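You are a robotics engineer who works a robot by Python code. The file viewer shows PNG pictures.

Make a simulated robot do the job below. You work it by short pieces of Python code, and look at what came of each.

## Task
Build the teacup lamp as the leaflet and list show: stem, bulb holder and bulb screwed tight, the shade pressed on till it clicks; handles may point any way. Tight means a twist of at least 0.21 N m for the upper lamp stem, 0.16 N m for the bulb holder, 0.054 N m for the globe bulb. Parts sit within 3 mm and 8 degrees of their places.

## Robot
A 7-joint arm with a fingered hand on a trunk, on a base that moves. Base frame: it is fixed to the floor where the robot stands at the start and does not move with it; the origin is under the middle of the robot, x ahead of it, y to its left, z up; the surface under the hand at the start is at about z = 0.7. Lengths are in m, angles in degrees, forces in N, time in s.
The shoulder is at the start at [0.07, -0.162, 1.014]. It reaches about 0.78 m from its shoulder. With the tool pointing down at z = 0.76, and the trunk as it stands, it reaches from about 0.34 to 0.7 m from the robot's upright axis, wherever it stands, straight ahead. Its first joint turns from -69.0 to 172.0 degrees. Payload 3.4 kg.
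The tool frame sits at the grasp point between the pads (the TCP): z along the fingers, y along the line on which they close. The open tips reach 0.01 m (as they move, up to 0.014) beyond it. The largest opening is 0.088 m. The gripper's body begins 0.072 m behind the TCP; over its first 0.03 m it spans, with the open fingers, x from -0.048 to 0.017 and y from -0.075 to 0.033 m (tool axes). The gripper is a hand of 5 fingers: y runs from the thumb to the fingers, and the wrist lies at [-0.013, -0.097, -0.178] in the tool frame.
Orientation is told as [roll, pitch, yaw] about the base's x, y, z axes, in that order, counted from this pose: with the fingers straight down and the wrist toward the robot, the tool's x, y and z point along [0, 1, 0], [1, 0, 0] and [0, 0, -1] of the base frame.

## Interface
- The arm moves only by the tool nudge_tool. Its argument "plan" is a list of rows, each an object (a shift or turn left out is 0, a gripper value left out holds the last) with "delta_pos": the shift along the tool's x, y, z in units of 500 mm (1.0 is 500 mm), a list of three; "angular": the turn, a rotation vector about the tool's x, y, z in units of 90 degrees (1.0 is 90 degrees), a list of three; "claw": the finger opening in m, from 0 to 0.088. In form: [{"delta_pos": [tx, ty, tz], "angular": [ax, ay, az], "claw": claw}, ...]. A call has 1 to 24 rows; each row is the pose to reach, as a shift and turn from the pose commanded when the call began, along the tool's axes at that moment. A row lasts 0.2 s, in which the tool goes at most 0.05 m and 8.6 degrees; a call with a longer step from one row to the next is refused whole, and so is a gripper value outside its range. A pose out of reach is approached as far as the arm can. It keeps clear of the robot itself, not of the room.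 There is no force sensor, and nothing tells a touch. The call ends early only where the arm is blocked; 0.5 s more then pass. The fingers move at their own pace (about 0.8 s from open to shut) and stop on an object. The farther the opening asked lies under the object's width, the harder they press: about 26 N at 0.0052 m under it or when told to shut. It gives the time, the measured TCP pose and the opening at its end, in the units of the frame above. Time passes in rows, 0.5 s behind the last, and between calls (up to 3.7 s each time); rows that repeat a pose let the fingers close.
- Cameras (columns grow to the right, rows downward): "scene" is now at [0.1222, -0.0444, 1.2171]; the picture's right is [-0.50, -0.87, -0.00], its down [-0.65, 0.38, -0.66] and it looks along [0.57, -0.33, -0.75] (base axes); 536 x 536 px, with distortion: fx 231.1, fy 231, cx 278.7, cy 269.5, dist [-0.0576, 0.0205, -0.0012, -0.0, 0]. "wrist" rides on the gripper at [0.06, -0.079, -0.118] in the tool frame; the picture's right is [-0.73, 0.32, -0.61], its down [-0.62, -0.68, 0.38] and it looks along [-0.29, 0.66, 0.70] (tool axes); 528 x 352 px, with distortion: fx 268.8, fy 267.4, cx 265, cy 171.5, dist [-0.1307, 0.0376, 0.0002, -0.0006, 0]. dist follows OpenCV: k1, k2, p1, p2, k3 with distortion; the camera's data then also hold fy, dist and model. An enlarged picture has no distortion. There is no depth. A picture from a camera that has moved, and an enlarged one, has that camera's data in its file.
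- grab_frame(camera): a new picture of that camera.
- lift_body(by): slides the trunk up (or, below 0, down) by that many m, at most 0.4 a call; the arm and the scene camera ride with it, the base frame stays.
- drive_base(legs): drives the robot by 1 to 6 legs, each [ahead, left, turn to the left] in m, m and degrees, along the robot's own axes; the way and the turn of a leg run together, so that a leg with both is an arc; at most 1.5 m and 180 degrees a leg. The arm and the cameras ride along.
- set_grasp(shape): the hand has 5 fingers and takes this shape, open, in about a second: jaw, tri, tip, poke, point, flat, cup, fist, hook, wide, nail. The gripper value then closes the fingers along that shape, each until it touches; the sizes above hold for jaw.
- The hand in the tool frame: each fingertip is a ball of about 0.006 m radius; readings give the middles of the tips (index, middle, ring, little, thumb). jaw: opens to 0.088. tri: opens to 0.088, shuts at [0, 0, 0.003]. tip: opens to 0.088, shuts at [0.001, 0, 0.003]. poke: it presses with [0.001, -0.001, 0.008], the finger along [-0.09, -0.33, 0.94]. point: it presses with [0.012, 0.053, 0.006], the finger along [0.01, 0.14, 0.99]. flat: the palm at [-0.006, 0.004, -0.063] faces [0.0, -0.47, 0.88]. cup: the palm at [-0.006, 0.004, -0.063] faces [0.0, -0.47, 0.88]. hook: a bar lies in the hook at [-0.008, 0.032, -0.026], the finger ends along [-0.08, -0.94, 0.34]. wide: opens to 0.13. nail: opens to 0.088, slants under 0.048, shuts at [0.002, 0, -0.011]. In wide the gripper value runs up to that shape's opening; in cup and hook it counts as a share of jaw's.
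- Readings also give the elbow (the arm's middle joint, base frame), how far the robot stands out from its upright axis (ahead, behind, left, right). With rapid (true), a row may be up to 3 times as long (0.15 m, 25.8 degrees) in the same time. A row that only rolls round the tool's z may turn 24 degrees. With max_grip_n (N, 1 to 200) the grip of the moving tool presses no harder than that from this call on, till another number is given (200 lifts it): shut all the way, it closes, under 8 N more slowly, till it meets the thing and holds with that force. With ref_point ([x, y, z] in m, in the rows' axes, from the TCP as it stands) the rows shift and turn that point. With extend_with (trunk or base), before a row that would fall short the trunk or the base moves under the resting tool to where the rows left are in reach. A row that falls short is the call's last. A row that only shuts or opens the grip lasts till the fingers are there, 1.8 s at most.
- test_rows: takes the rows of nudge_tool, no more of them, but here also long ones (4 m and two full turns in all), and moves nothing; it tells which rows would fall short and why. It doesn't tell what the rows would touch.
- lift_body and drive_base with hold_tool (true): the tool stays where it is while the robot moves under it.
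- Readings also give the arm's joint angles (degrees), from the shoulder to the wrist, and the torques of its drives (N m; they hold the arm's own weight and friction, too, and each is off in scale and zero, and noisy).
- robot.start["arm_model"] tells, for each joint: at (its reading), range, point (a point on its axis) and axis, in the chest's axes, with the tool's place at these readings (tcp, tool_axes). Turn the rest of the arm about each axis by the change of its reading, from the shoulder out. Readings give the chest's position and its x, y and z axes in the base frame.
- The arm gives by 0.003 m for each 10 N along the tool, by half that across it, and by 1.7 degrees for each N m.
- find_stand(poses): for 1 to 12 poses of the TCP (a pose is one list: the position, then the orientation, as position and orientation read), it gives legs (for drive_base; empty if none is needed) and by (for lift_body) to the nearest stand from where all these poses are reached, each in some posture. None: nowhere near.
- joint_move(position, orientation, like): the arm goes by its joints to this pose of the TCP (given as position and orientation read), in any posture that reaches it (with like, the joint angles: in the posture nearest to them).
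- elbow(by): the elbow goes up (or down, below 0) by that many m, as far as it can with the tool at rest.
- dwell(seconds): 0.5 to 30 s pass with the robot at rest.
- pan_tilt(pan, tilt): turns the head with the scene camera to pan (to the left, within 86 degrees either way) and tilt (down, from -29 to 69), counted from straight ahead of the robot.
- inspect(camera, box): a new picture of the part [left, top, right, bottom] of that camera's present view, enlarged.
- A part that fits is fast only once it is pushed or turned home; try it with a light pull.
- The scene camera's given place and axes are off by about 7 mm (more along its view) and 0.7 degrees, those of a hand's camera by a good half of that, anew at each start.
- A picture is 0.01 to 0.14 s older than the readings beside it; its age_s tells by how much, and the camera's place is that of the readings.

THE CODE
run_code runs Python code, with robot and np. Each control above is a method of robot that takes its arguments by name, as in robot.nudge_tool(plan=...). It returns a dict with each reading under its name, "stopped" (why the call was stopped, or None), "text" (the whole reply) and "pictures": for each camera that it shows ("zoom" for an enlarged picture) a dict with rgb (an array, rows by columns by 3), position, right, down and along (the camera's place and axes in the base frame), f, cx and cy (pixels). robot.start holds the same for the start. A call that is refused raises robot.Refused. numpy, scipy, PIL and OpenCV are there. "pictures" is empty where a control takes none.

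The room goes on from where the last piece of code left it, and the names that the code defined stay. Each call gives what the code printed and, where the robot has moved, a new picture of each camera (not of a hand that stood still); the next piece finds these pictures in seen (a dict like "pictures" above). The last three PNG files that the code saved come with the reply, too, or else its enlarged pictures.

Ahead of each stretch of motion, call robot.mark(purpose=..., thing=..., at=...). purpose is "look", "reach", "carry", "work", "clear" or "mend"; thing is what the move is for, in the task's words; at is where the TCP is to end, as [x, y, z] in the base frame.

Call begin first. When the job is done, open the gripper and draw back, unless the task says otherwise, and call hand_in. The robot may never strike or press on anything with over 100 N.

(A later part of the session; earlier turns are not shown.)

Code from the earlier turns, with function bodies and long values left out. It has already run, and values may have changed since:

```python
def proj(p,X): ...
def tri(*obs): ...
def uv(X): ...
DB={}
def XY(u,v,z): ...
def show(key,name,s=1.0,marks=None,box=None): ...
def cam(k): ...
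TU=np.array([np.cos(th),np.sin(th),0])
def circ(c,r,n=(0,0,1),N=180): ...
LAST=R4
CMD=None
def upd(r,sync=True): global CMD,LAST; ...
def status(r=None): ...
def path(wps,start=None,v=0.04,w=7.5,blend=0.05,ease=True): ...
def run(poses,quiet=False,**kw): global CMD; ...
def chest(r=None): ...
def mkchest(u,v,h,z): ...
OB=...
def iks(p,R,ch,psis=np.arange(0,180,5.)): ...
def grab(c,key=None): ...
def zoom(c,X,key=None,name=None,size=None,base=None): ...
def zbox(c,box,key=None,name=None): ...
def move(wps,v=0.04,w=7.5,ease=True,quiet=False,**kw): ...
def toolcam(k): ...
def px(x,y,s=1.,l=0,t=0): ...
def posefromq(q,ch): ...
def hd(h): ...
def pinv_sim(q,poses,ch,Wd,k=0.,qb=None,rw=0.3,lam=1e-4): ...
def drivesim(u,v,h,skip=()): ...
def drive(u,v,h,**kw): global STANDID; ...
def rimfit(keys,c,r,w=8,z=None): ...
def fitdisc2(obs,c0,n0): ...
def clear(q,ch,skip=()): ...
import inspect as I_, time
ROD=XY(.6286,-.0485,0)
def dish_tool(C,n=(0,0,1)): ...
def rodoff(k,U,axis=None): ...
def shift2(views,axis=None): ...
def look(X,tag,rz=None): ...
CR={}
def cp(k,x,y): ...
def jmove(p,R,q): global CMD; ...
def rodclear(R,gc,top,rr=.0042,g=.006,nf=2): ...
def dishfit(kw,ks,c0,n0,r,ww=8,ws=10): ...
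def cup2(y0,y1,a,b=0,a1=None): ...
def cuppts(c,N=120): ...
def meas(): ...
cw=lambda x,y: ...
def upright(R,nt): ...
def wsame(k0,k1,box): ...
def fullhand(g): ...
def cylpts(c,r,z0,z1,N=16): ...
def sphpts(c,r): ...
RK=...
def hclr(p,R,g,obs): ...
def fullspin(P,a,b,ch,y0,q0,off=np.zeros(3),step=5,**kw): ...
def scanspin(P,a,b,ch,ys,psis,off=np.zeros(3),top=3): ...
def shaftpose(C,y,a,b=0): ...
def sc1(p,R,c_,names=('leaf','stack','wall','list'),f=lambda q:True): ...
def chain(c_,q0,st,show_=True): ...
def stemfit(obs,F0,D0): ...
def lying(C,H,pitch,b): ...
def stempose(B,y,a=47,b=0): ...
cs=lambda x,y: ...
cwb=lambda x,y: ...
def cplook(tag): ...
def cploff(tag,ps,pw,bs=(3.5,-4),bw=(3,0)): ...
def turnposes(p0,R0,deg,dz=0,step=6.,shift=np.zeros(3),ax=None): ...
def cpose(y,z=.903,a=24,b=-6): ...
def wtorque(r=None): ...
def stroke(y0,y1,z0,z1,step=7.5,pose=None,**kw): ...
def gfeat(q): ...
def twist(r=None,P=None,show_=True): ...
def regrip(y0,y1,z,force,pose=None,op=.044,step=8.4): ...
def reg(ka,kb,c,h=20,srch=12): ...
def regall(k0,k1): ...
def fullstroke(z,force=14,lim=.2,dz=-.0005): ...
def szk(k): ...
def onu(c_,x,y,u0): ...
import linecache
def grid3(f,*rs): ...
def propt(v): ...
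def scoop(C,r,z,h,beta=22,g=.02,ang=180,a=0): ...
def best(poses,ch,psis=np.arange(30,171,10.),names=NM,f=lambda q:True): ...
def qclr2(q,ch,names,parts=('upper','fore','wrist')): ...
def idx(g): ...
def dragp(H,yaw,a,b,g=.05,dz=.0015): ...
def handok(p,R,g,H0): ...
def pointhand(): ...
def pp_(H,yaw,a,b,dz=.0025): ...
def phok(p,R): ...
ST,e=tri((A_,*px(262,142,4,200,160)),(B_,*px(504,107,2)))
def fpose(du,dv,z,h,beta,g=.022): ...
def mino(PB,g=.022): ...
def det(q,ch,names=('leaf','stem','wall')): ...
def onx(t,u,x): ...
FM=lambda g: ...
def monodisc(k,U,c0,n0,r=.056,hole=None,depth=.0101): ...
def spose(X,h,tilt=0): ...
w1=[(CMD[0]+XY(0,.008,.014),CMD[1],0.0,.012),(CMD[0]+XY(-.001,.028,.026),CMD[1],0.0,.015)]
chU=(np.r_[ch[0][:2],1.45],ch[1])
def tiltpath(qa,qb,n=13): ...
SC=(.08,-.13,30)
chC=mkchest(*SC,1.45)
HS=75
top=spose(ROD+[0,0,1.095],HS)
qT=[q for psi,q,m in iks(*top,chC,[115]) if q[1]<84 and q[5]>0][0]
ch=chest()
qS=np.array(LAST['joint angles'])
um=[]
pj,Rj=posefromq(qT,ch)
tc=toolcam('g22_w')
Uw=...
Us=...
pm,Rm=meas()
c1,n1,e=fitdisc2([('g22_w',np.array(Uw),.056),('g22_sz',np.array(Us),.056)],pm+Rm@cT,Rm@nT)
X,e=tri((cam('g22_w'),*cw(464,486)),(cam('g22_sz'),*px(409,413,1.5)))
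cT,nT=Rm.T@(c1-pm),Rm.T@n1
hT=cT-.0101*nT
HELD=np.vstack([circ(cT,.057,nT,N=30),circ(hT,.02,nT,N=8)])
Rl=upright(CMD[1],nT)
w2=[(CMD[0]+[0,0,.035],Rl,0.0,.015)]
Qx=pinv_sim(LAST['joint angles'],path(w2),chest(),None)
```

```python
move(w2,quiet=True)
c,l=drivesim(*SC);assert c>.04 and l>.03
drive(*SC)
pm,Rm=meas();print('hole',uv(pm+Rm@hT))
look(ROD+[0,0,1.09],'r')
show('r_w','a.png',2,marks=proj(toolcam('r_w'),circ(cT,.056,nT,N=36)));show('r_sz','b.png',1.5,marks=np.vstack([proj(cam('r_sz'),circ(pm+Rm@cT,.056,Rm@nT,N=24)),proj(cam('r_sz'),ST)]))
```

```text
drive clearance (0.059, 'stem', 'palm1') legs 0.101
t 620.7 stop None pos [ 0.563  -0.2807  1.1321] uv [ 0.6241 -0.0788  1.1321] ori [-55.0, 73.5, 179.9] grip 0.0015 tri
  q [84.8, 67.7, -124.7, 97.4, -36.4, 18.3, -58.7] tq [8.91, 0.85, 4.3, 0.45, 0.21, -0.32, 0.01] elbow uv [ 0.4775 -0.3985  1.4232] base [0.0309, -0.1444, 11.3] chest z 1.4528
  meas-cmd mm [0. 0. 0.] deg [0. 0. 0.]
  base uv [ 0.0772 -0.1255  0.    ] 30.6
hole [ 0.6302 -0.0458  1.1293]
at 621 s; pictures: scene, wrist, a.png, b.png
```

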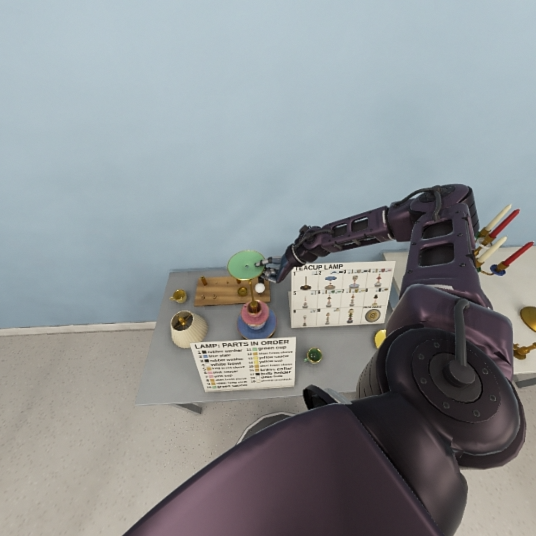

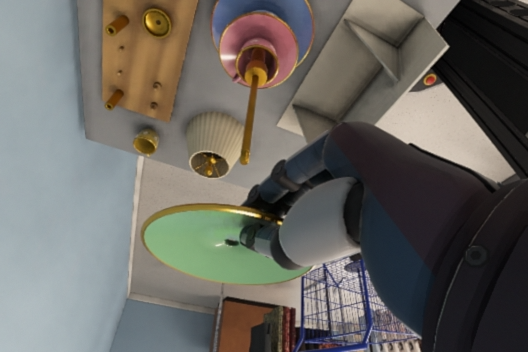

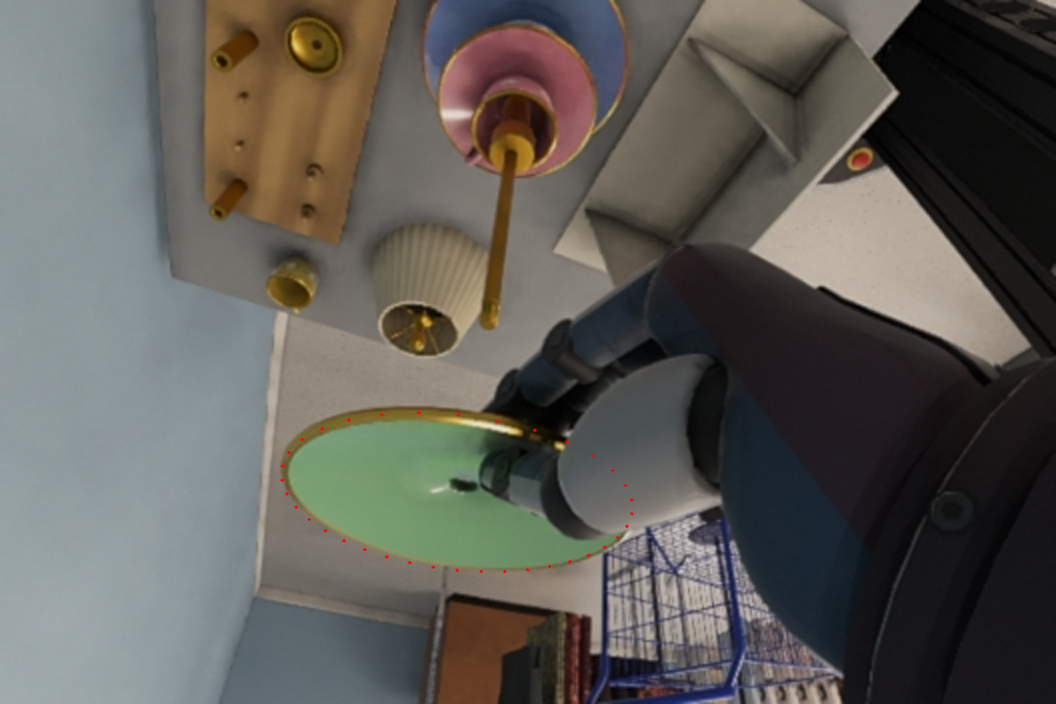

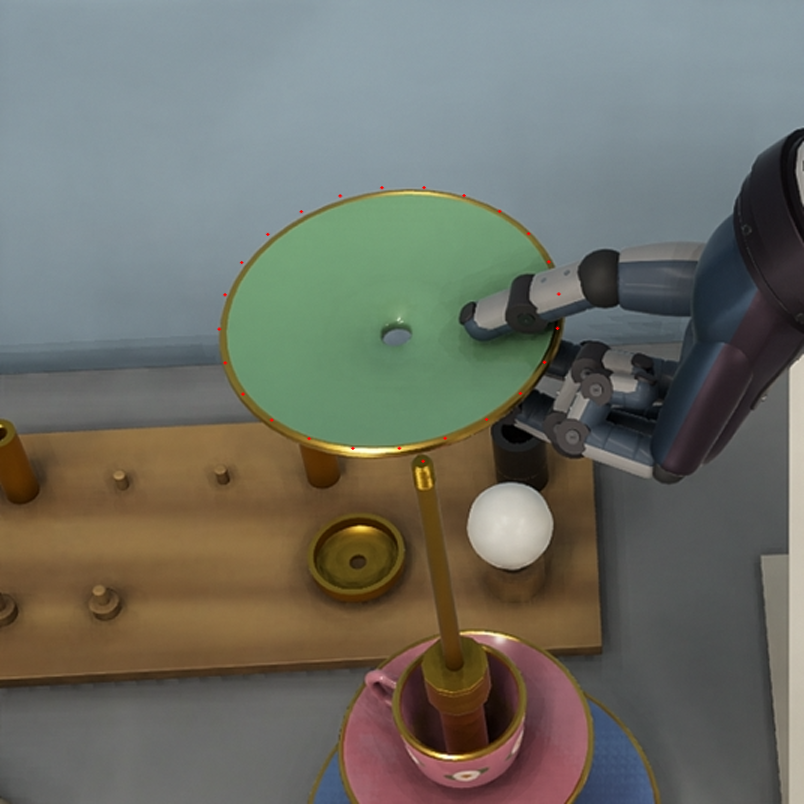

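```python
zbox('wrist',[190,214,278,273],'rh');zbox('wrist',[200,130,288,189],'rt')
show('rh','a.png',2);show('rt','b.png',2);show('r_sz','c.png',4,box=(220,190,330,340))
```

```text
at 621 s; pictures: a.png, b.png, c.png
```

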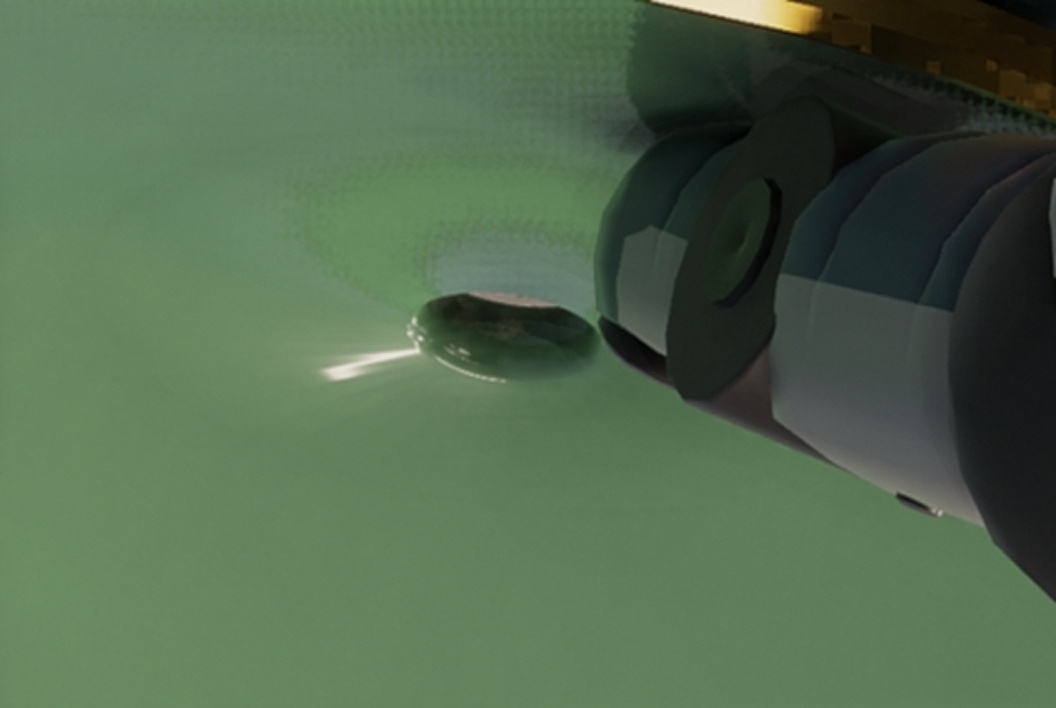

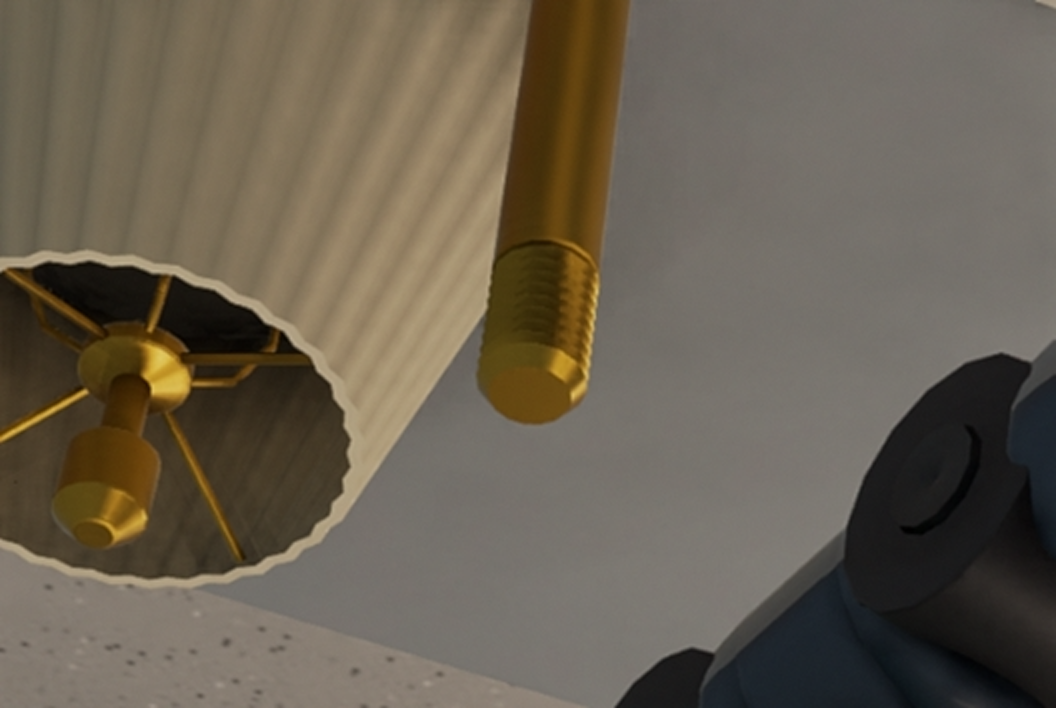

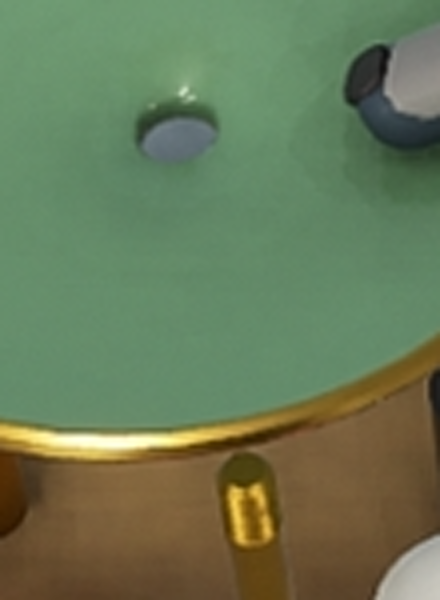

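```python
Hh,e1=tri((cam('rh'),*cw(505,336)),(cam('r_sz'),*px(176,132,4,220,190)))
Tt,e2=tri((cam('rt'),*cw(531,395)),(cam('r_sz'),*px(246,471,4,220,190)))
pm,Rm=meas();print('hole',uv(Hh),e1,'tool',Rm.T@(Hh-pm),'top',uv(Tt),e2,'rel',uv(Hh-Tt)*1000)
# planes through the stem in each view
A_,B_=cam('rt'),cam('r_sz')
ow=rodoff('rt',[cw(531,395),cw(546,255),cw(580,5)],ST)[0];os_=rodoff('r_sz',[px(246,471,4,220,190),px(452,660,1.5)],ST)[0];print(ow,os_)
sh=shift2([('rh',cw(505,336),ow[0,1]),('r_sz',px(176,132,4,220,190),os_[0,1])],ST)
print(uv(Rm@nT))
```

```text
hole [ 0.6295 -0.0463  1.1289] [0.0008, 0.0008] tool [-0.0035 -0.0014  0.033 ] top [ 0.6288 -0.0482  1.055 ] [0.0004, 0.0004] rel [ 0.7118  1.9279 73.9157]
[[1.0557 1.4413]
 [1.0412 1.6813]
 [1.0116 1.5904]] [[ 1.056  -0.3019]
 [ 0.9117 -1.4399]]
   rh n [0.96 0.27 0.  ] off 1.50 z 1.1305
   r_sz n [ 0.15 -0.99  0.  ] off -1.71 z 1.1303
   shift uv mm [-1.02 -1.88  0.  ]
[ 0.0013 -0.0005  1.    ]
at 621 s; pictures: none, as the robot has not moved
```

```python
HT=Rm.T@(Hh-pm);ST2=Tt.copy()
move([(CMD[0]+sh+[0,0,-.061],CMD[1],0.0,.02)])
pm,Rm=meas();print('hole - top mm',uv(pm+Rm@HT-ST2)*1000)
def look2(X,zlow=None):
    grab('scene','r_s');grab('wrist','r_w');zoom('scene',X+[0,0,-.02],'r_sz',base=DB['r_s'],size=89);zoom('wrist',X,'rh',base=DB['r_w'],size=88)
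    zoom('wrist',X*[1,1,0]+[0,0,zlow or X[2]-.075],'rt',base=DB['r_w'],size=88)
    show('rh','a.png',2);show('rt','b.png',2);u=proj(cam('r_sz'),X);CR['r_sz']=(4,int(u[0])-70,int(u[1])-40);show('r_sz','c.png',4,box=(int(u[0])-70,int(u[1])-40,int(u[0])+70,int(u[1])+170))
look2(pm+Rm@HT)
```

```text
t 622.3 stop None pos [ 0.5623 -0.2823  1.0699] uv [ 0.624  -0.0806  1.0699] ori [-55.1, 73.5, 180.0] grip 0.0015 tri
  q [65.7, 63.7, -111.0, 87.6, -28.5, 18.6, -72.5] tq [9.02, 3.93, 4.05, 0.84, 0.21, -0.12, -0.04] elbow uv [ 0.4734 -0.3852  1.3754] base [0.0309, -0.1444, 11.3] chest z 1.4523
  meas-cmd mm [ 0.9 -0.2 -1.2] deg [ 0.03 -0.    0.2 ]
hole - top mm [ 0.468   0.2062 11.7301]
at 622 s; pictures: scene, wrist, a.png, b.png, c.png
```

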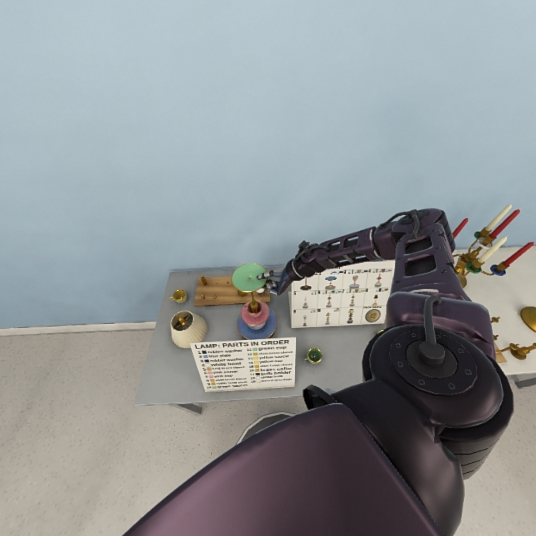

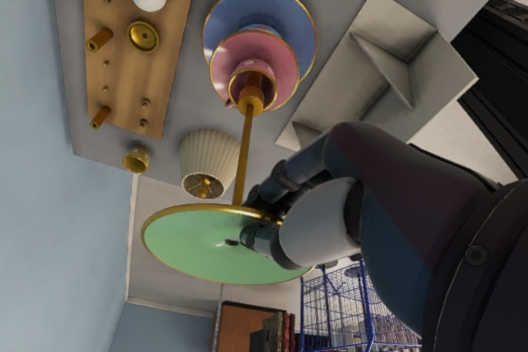

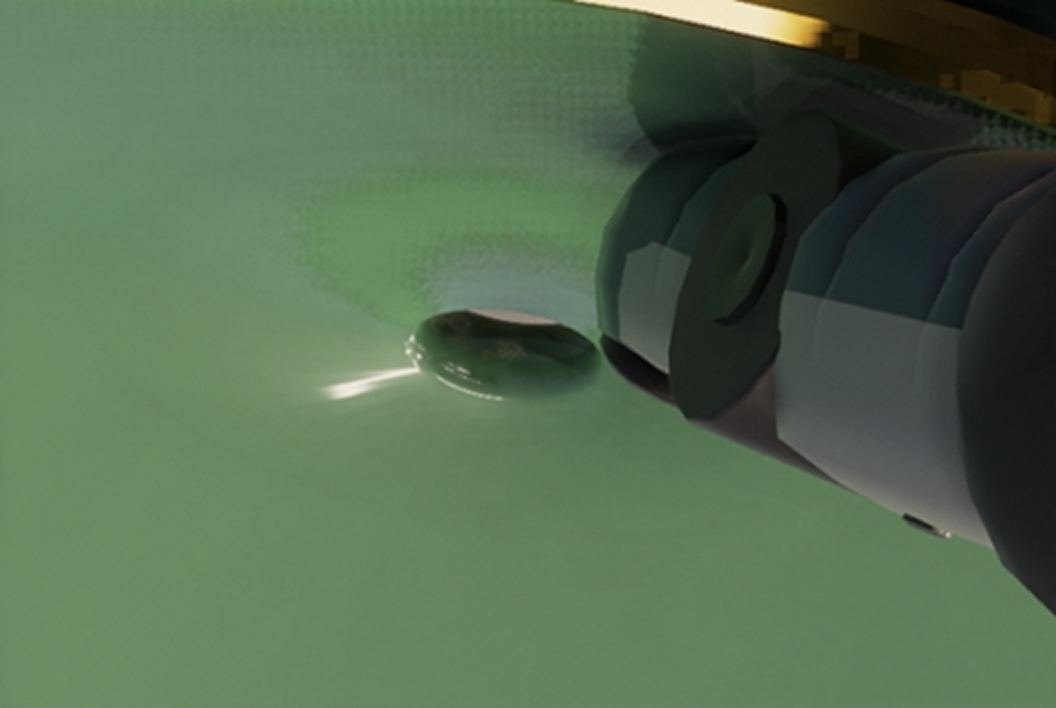

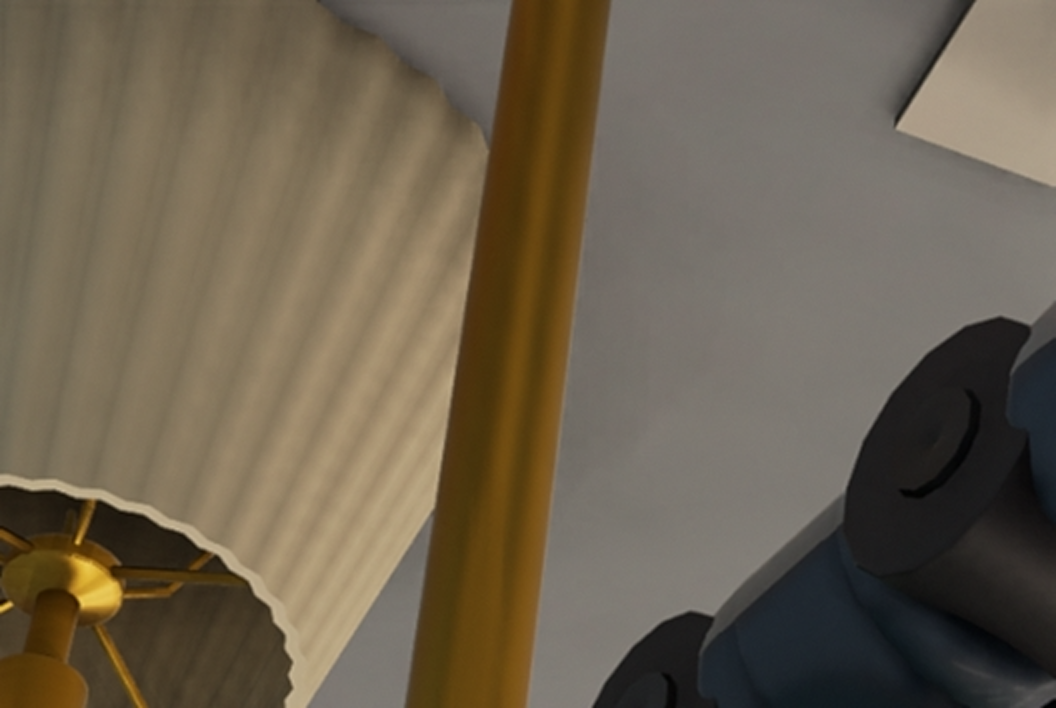

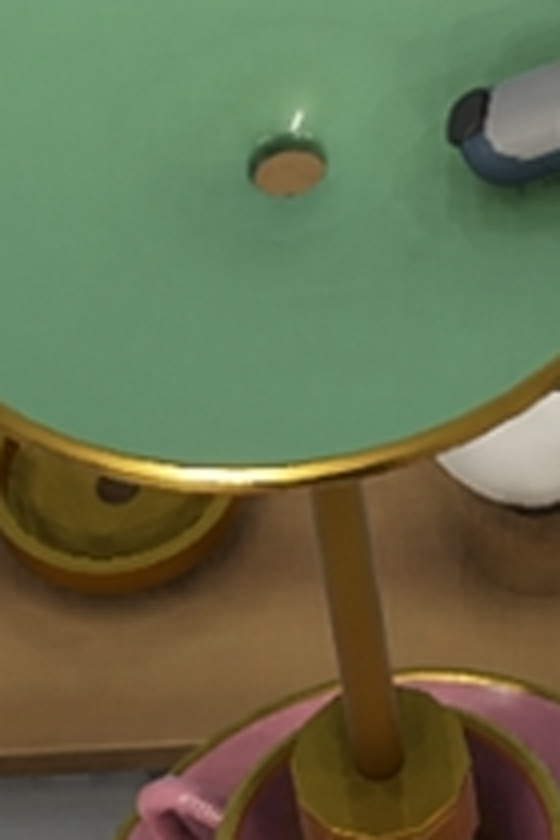

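```python
def align(wl,wh,sl,sh_,zt=1.056):
    ow=rodoff('rt',[cw(*p) for p in wl],ST)[0];os_=rodoff('r_sz',[cp('r_sz',*p) for p in sl],ST)[0];print(ow.round(3).tolist(),os_.round(3).tolist())
    ex=lambda o:np.polyval(np.polyfit(o[:,0],o[:,1],1),zt)
    return shift2([('rh',cw(*wh),ex(ow)),('r_sz',cp('r_sz',*sh_),ex(os_))],ST)
sh=align([(560,5),(467,700)],(503,354),[(337,490),(377,750)],(287,165))
assert np.linalg.norm(sh)<.002
move([(CMD[0]+sh+[0,0,-.004],CMD[1],0.0,.004),(CMD[0]+sh+[0,0,-.02],CMD[1],0.0,.004)])
pm,Rm=meas();print('hole - top mm',uv(pm+Rm@HT-ST2)*1000,np.array(LAST['fingertips'])[[0,1,4]])
look2(pm+Rm@HT)
```

```text
[[0.952, 3.22], [1.023, 3.126]] [[0.988, -0.505], [0.913, -0.908]]
   rh n [0.96 0.28 0.  ] off 0.43 z 1.0672
   r_sz n [ 0.14 -0.99  0.  ] off 0.07 z 1.0683
   shift uv mm [-0.44  0.    0.  ]
t 624.1 stop None pos [ 0.5614 -0.2814  1.0504] uv [ 0.6229 -0.08    1.0504] ori [-55.0, 73.5, 179.9] grip 0.0015 tri
  q [60.5, 61.6, -107.0, 83.8, -26.5, 19.1, -76.2] tq [8.2, 4.15, 4.2, 0.59, 0.33, 0.07, -0.09] elbow uv [ 0.4759 -0.3822  1.3634] base [0.0309, -0.1444, 11.3] chest z 1.4523
  meas-cmd mm [ 0.4  0.6 -0.7] deg [-0.  0. -0.]
hole - top mm [-0.567   0.7384 -7.7843] [[ 0.0071  0.0058  0.0044]
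 [-0.007   0.0086  0.0029]
 [ 0.     -0.0059  0.0021]]
at 624 s; pictures: scene, wrist, a.png, b.png, c.png
```

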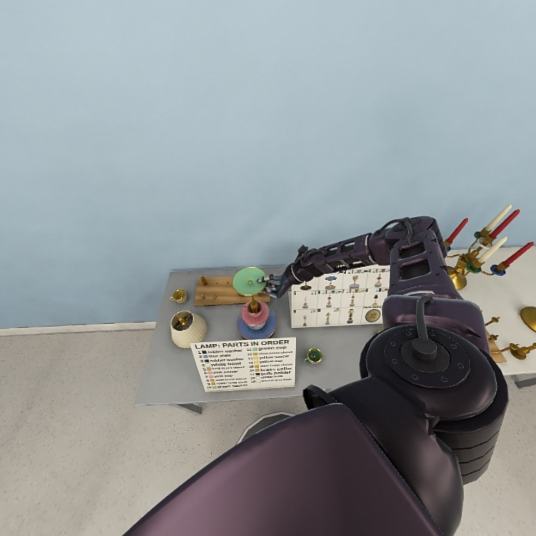

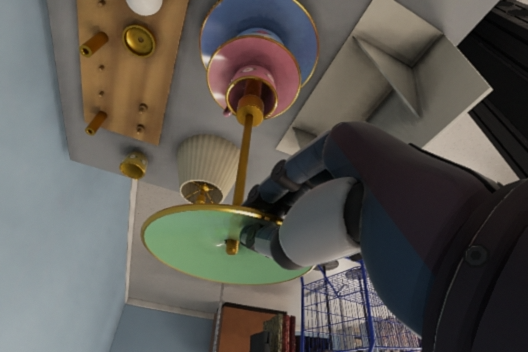

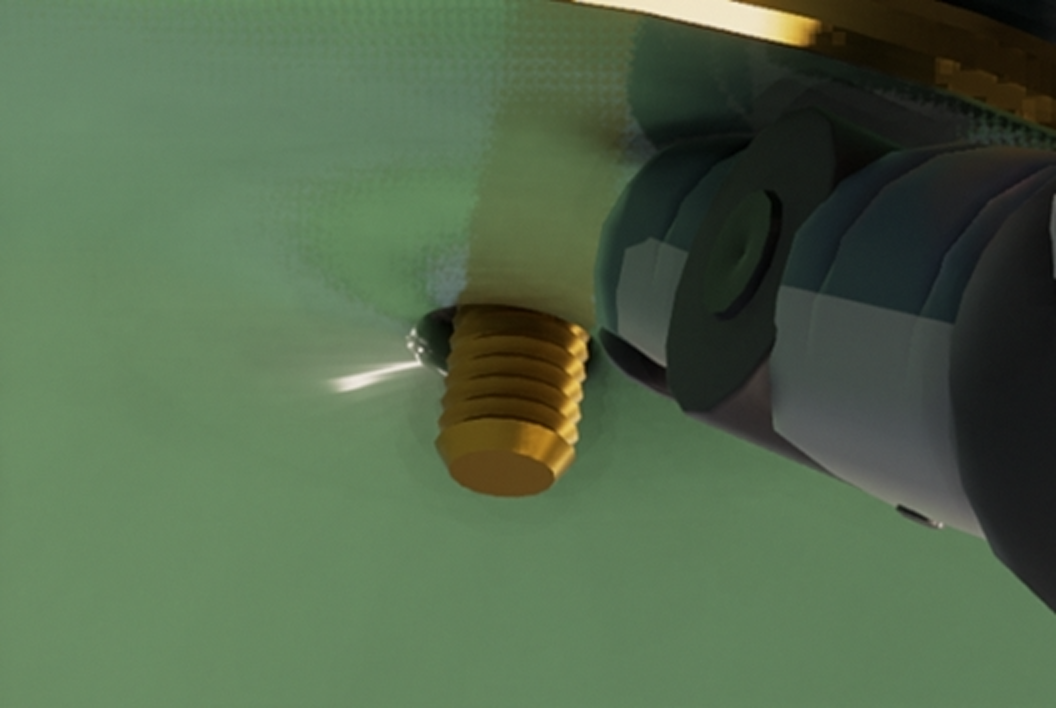

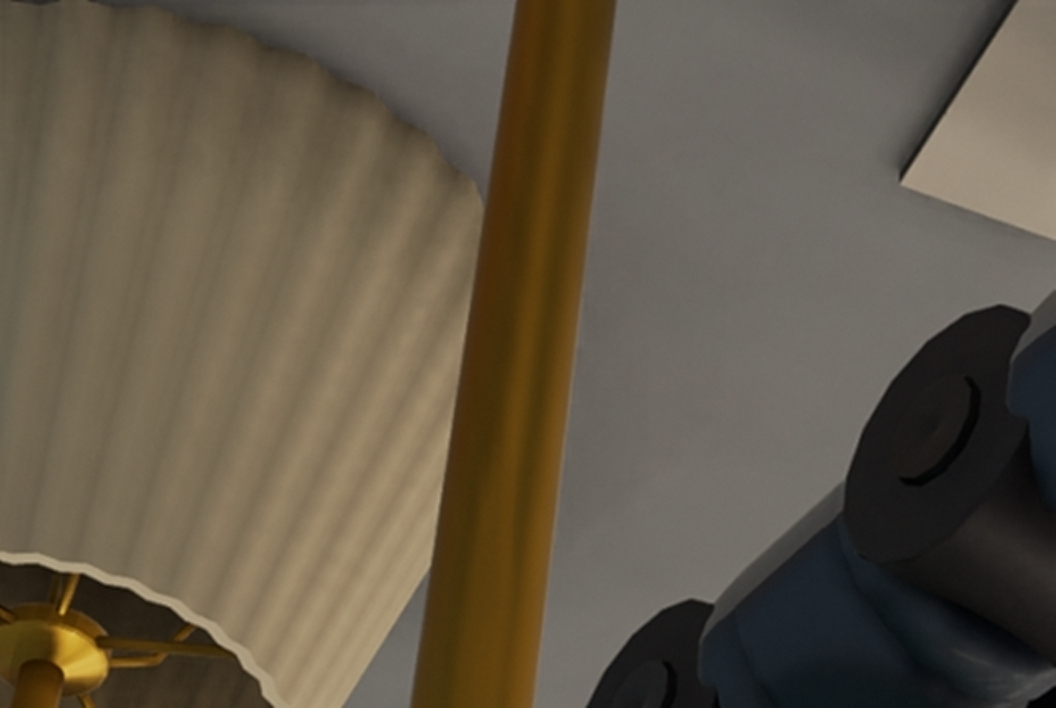

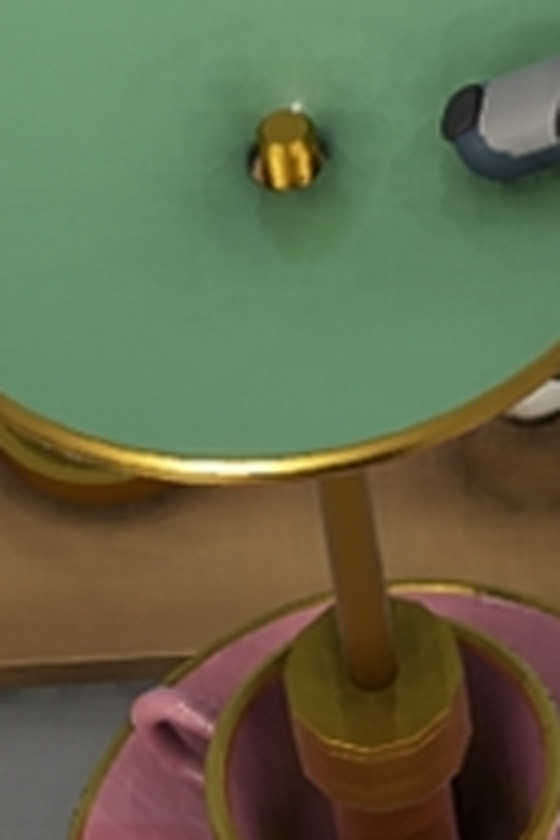

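```python
ch=chest();q0=np.array(LAST['joint angles']);c2=(ch[0]-[0,0,.14],ch[1])
print(sorted((float(x[0]),k,x[1]) for k,x in clear(q0,c2,('stem',)).items())[:5])
move([(CMD[0]+XY(-.0007,-.0002,-.008),CMD[1],0.0,.006)],quiet=True)
upd(robot.lift_body(by=-.112));status()
pm,Rm=meas();print('hole - top mm',uv(pm+Rm@HT-ST2)*1000,'z',(pm+Rm@HT)[2],np.array(LAST['fingertips'])[[0,1,4]])
look(pm+Rm@HT,'r');show('r_w','a.png',2,marks=proj(toolcam('r_w'),circ(cT,.056,nT,N=36)));show('r_wz','b.png',1.5);show('r_sz','c.png',1.5)
```

```text
[(0.015, 'lamp', 'held'), (0.015, 'stack', 'held'), (0.021, 'pcup', 'tips'), (0.064, 'psau', 'tips'), (0.067, 'leaf', 'cam')]
t 627.9 stop None pos [ 0.5586 -0.2831  0.929 ] uv [ 0.6208 -0.0826  0.929 ] ori [-55.0, 73.5, 179.9] grip 0.0023 tri
  q [58.9, 61.0, -106.7, 82.6, -23.5, 19.0, -79.9] tq [7.51, 4.94, 3.3, 0.07, 0.27, 0.19, -0.1] elbow uv [ 0.4745 -0.3801  1.2442] base [0.0309, -0.1444, 11.3] chest z 1.3417
  meas-cmd mm [0. 0. 0.] deg [0. 0. 0.]
hole - top mm [  -2.6477   -1.7915 -129.1843] z 0.9258135523943722 [[ 0.0077  0.0055  0.0032]
 [-0.007   0.0086  0.0029]
 [ 0.     -0.0059  0.0021]]
at 628 s; pictures: scene, wrist, a.png, b.png, c.png
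```

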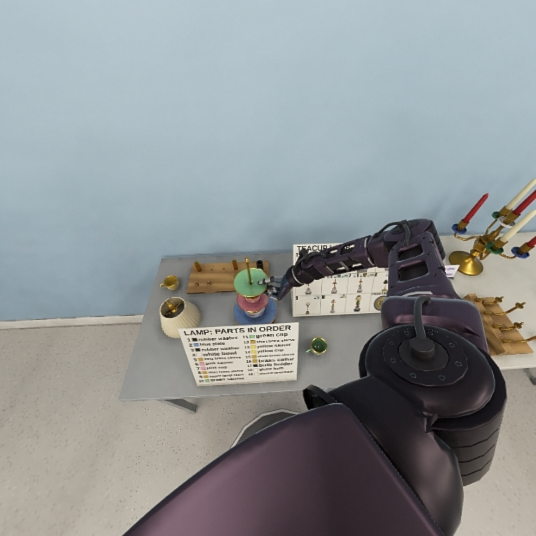

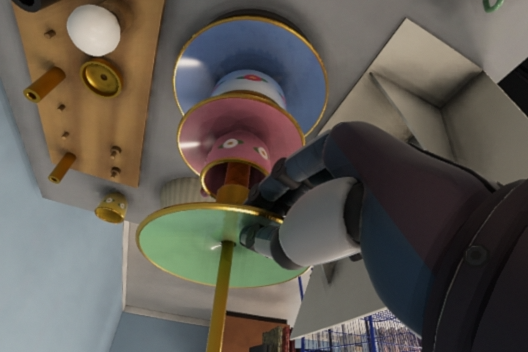

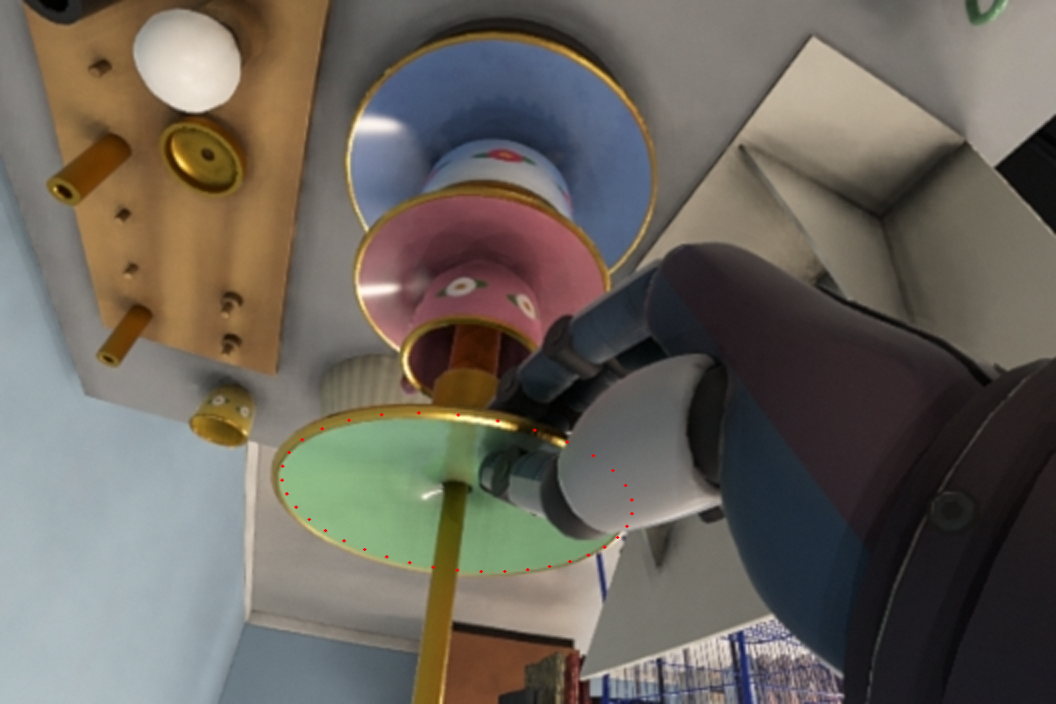

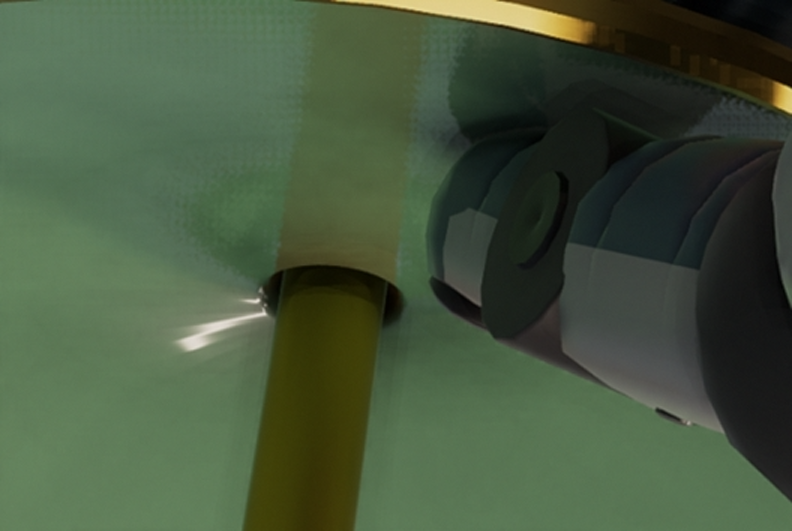

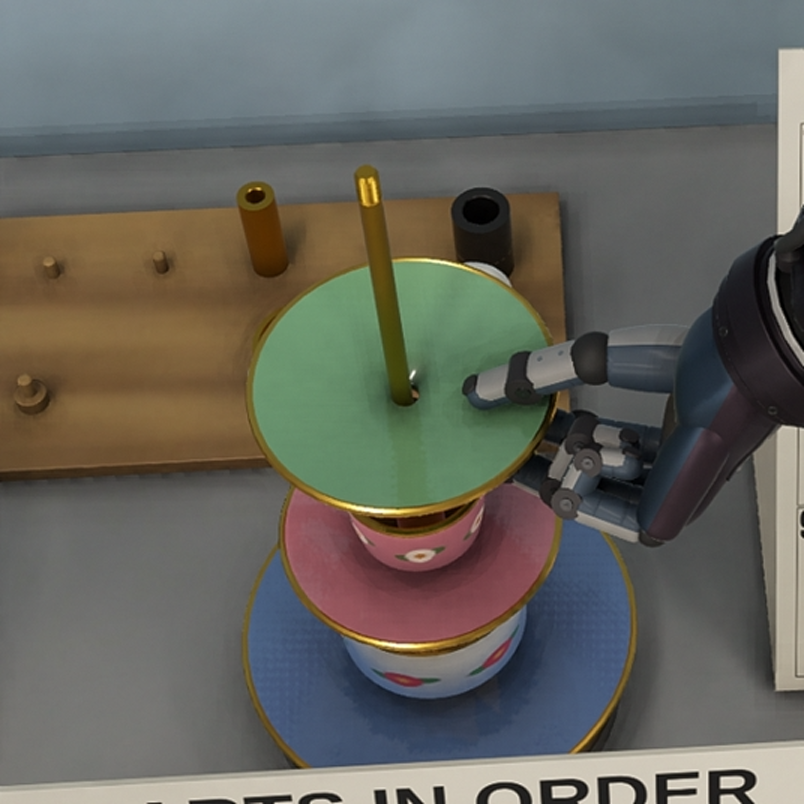

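```python
R=CMD[1];pb=CMD[0]+XY(.0005,.0015,-.0135)
move([(pb+[0,0,.008],R,0.0,.006),(pb,R,0.0,.004)]);print(np.array(LAST['fingertips'])[[0,1,4]])
grab('wrist','r_w');show('r_w','c.png',1.5,marks=proj(toolcam('r_w'),circ(cT,.056,nT,N=36)))
HELD=None
wr=[(pb-.05*hd(HS)+[0,0,.001],R,.02,.011)]
robot.mark(purpose='clear',thing='green saucer',at=[float(x) for x in wr[-1][0]])
run([(pb,R,.02)],max_grip_n=200,quiet=True)
move(wr)
look(ROD+[0,0,.91],'r')
c0,n0=dish_tool(ROD+[0,0,.9215]);dishfit('r_w','r_sz',c0,n0,.056,ww=10)
```

```text
t 629.0 stop None pos [ 0.5595 -0.2813  0.9182] uv [ 0.621  -0.0806  0.9182] ori [-55.0, 73.5, 179.9] grip 0.0015 tri
  q [56.0, 59.4, -104.4, 79.8, -22.5, 19.6, -81.9] tq [8.22, 4.73, 4.06, 0.2, 0.28, 0.14, -0.07] elbow uv [ 0.4733 -0.3747  1.2305] base [0.0309, -0.1445, 11.3] chest z 1.3417
  meas-cmd mm [-0.1  0.5  2.7] deg [-0. -0.  0.]
[[ 0.0078  0.0044  0.0033]
 [-0.007   0.0086  0.0029]
 [ 0.     -0.0059  0.0021]]
t 632.3 stop None pos [ 0.5313 -0.3228  0.917 ] uv [ 0.6081 -0.1291  0.917 ] ori [-55.2, 73.5, 179.6] grip 0.0208 tri
  q [49.5, 66.3, -99.1, 82.6, -20.6, 22.4, -88.3] tq [6.86, 7.15, 3.08, 0.86, 0.13, 0.04, 0.01] elbow uv [ 0.4529 -0.4092  1.2394] base [0.0309, -0.1444, 11.3] chest z 1.3417
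  meas-cmd mm [-0.1  0.4  0.5] deg [ 0.06 -0.   -0.11]
dish [ 0.6297 -0.0481  0.9191] normal uv [-0.001  0.012  1.   ] [18, 58] 0.00031 tool [-0.0036 -0.0153  0.0824] [-0.238 -0.96  -0.151]
at 632 s; pictures: scene, wrist, c.png, a.png, b.png
```

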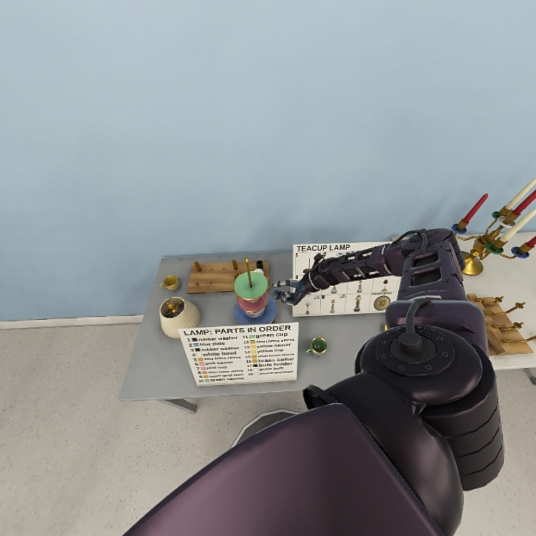

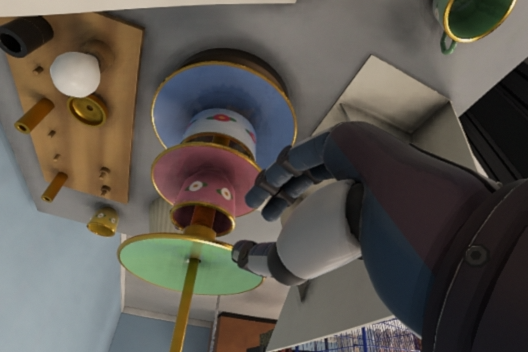

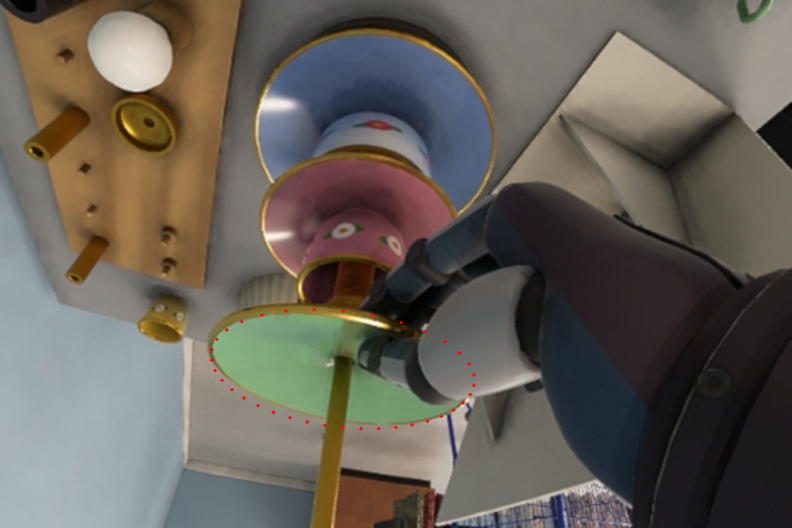

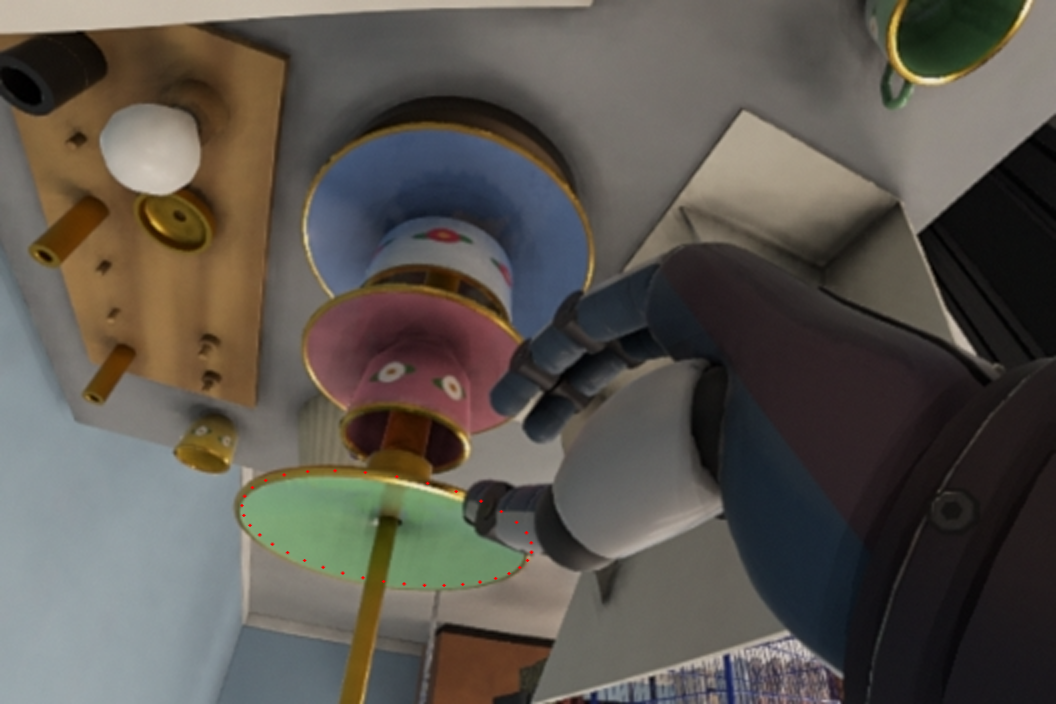

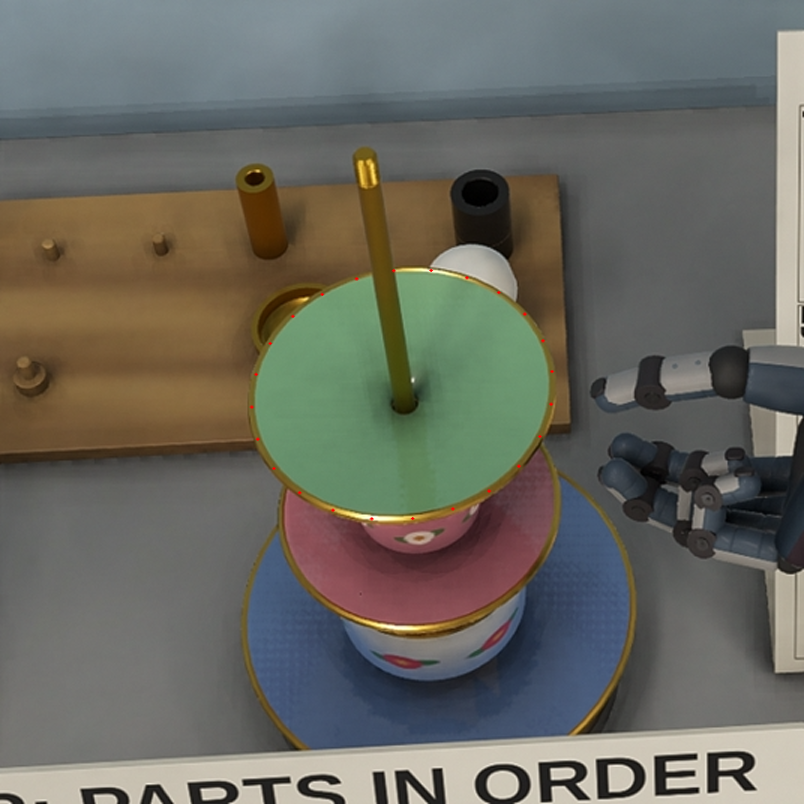

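```python
OB['gsau']=np.vstack([circ(ROD+[0,0,.921],.057,N=32),circ(ROD+[0,0,.915],.04,N=20)])
OB['stack']=np.vstack([OB['stack'],OB['gsau']]);RK['stack']=OB['stack']
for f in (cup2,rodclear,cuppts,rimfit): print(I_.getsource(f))
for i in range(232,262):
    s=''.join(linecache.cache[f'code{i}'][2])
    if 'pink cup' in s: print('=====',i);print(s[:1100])
zoom('scene',XY(.4736,-.2745,.735),'gc_sz',size=60);show('gc_sz','a.png',1.5)
```

```text
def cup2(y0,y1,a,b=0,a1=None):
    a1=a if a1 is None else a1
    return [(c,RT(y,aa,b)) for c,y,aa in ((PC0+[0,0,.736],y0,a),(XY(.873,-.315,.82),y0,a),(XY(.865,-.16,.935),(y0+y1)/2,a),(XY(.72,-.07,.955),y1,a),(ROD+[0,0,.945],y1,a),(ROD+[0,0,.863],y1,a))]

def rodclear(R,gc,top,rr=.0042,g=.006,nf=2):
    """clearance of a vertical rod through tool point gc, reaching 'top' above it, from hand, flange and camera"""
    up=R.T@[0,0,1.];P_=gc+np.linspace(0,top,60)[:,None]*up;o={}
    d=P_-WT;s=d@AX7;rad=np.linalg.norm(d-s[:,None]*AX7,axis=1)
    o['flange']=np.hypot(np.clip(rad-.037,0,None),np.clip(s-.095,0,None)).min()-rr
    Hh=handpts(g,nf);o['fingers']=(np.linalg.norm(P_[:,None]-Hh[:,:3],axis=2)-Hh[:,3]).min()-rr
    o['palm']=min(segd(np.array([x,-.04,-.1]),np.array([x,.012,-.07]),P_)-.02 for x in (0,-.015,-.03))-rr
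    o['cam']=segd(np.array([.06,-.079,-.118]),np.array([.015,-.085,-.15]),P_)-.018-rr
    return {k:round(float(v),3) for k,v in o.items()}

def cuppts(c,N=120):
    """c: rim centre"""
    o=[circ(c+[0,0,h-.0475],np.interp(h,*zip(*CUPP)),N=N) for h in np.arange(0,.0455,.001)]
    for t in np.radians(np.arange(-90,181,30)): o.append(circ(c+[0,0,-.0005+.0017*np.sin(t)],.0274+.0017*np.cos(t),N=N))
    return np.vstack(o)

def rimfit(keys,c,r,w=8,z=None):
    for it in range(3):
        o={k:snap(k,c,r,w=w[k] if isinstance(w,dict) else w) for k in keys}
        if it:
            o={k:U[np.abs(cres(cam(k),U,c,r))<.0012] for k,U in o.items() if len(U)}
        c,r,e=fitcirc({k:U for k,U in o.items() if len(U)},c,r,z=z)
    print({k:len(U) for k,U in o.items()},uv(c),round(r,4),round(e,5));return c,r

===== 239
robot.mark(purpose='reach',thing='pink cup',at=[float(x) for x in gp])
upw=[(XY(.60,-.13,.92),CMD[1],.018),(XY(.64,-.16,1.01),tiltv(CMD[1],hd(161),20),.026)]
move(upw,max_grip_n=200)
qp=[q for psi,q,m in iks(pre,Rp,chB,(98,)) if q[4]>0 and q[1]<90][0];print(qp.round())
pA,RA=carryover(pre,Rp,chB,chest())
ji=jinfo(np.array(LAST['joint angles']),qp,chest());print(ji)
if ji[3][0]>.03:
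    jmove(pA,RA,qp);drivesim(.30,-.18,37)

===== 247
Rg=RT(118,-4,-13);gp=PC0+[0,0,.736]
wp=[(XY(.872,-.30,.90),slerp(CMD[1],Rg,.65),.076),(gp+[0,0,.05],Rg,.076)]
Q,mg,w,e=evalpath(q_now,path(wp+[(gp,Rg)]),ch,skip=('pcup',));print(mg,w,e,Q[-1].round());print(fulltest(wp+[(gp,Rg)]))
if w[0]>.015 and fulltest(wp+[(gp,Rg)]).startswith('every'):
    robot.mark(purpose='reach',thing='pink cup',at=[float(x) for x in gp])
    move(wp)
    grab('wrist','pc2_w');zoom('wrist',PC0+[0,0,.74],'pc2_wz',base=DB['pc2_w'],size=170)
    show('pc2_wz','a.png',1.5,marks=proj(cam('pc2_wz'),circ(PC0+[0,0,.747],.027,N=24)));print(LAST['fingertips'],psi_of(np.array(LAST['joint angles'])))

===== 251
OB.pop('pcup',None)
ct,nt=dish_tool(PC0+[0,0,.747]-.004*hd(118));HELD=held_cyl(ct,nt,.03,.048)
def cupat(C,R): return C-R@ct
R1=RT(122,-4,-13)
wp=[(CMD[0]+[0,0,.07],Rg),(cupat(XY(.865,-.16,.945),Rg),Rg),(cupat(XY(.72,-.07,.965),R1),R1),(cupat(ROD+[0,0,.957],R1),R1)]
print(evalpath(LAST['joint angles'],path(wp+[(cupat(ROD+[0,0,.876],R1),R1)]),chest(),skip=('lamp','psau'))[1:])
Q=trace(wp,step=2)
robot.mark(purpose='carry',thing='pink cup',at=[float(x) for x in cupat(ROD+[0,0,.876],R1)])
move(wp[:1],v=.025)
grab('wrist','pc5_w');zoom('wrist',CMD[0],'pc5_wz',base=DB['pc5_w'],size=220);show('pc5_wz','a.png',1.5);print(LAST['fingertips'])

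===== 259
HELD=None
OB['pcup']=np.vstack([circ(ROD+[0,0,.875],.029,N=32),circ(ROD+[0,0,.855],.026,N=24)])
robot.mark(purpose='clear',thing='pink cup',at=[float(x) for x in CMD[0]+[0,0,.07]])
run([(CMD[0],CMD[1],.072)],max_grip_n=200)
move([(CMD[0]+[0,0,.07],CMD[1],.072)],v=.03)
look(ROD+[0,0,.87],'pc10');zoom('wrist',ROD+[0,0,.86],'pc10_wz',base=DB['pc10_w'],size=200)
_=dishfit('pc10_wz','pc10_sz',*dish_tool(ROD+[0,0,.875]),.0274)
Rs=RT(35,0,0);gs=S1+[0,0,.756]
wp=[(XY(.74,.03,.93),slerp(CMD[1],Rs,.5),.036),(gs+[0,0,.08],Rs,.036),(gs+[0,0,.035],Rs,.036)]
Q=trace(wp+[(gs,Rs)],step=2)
at 632 s; pictures: a.png
```

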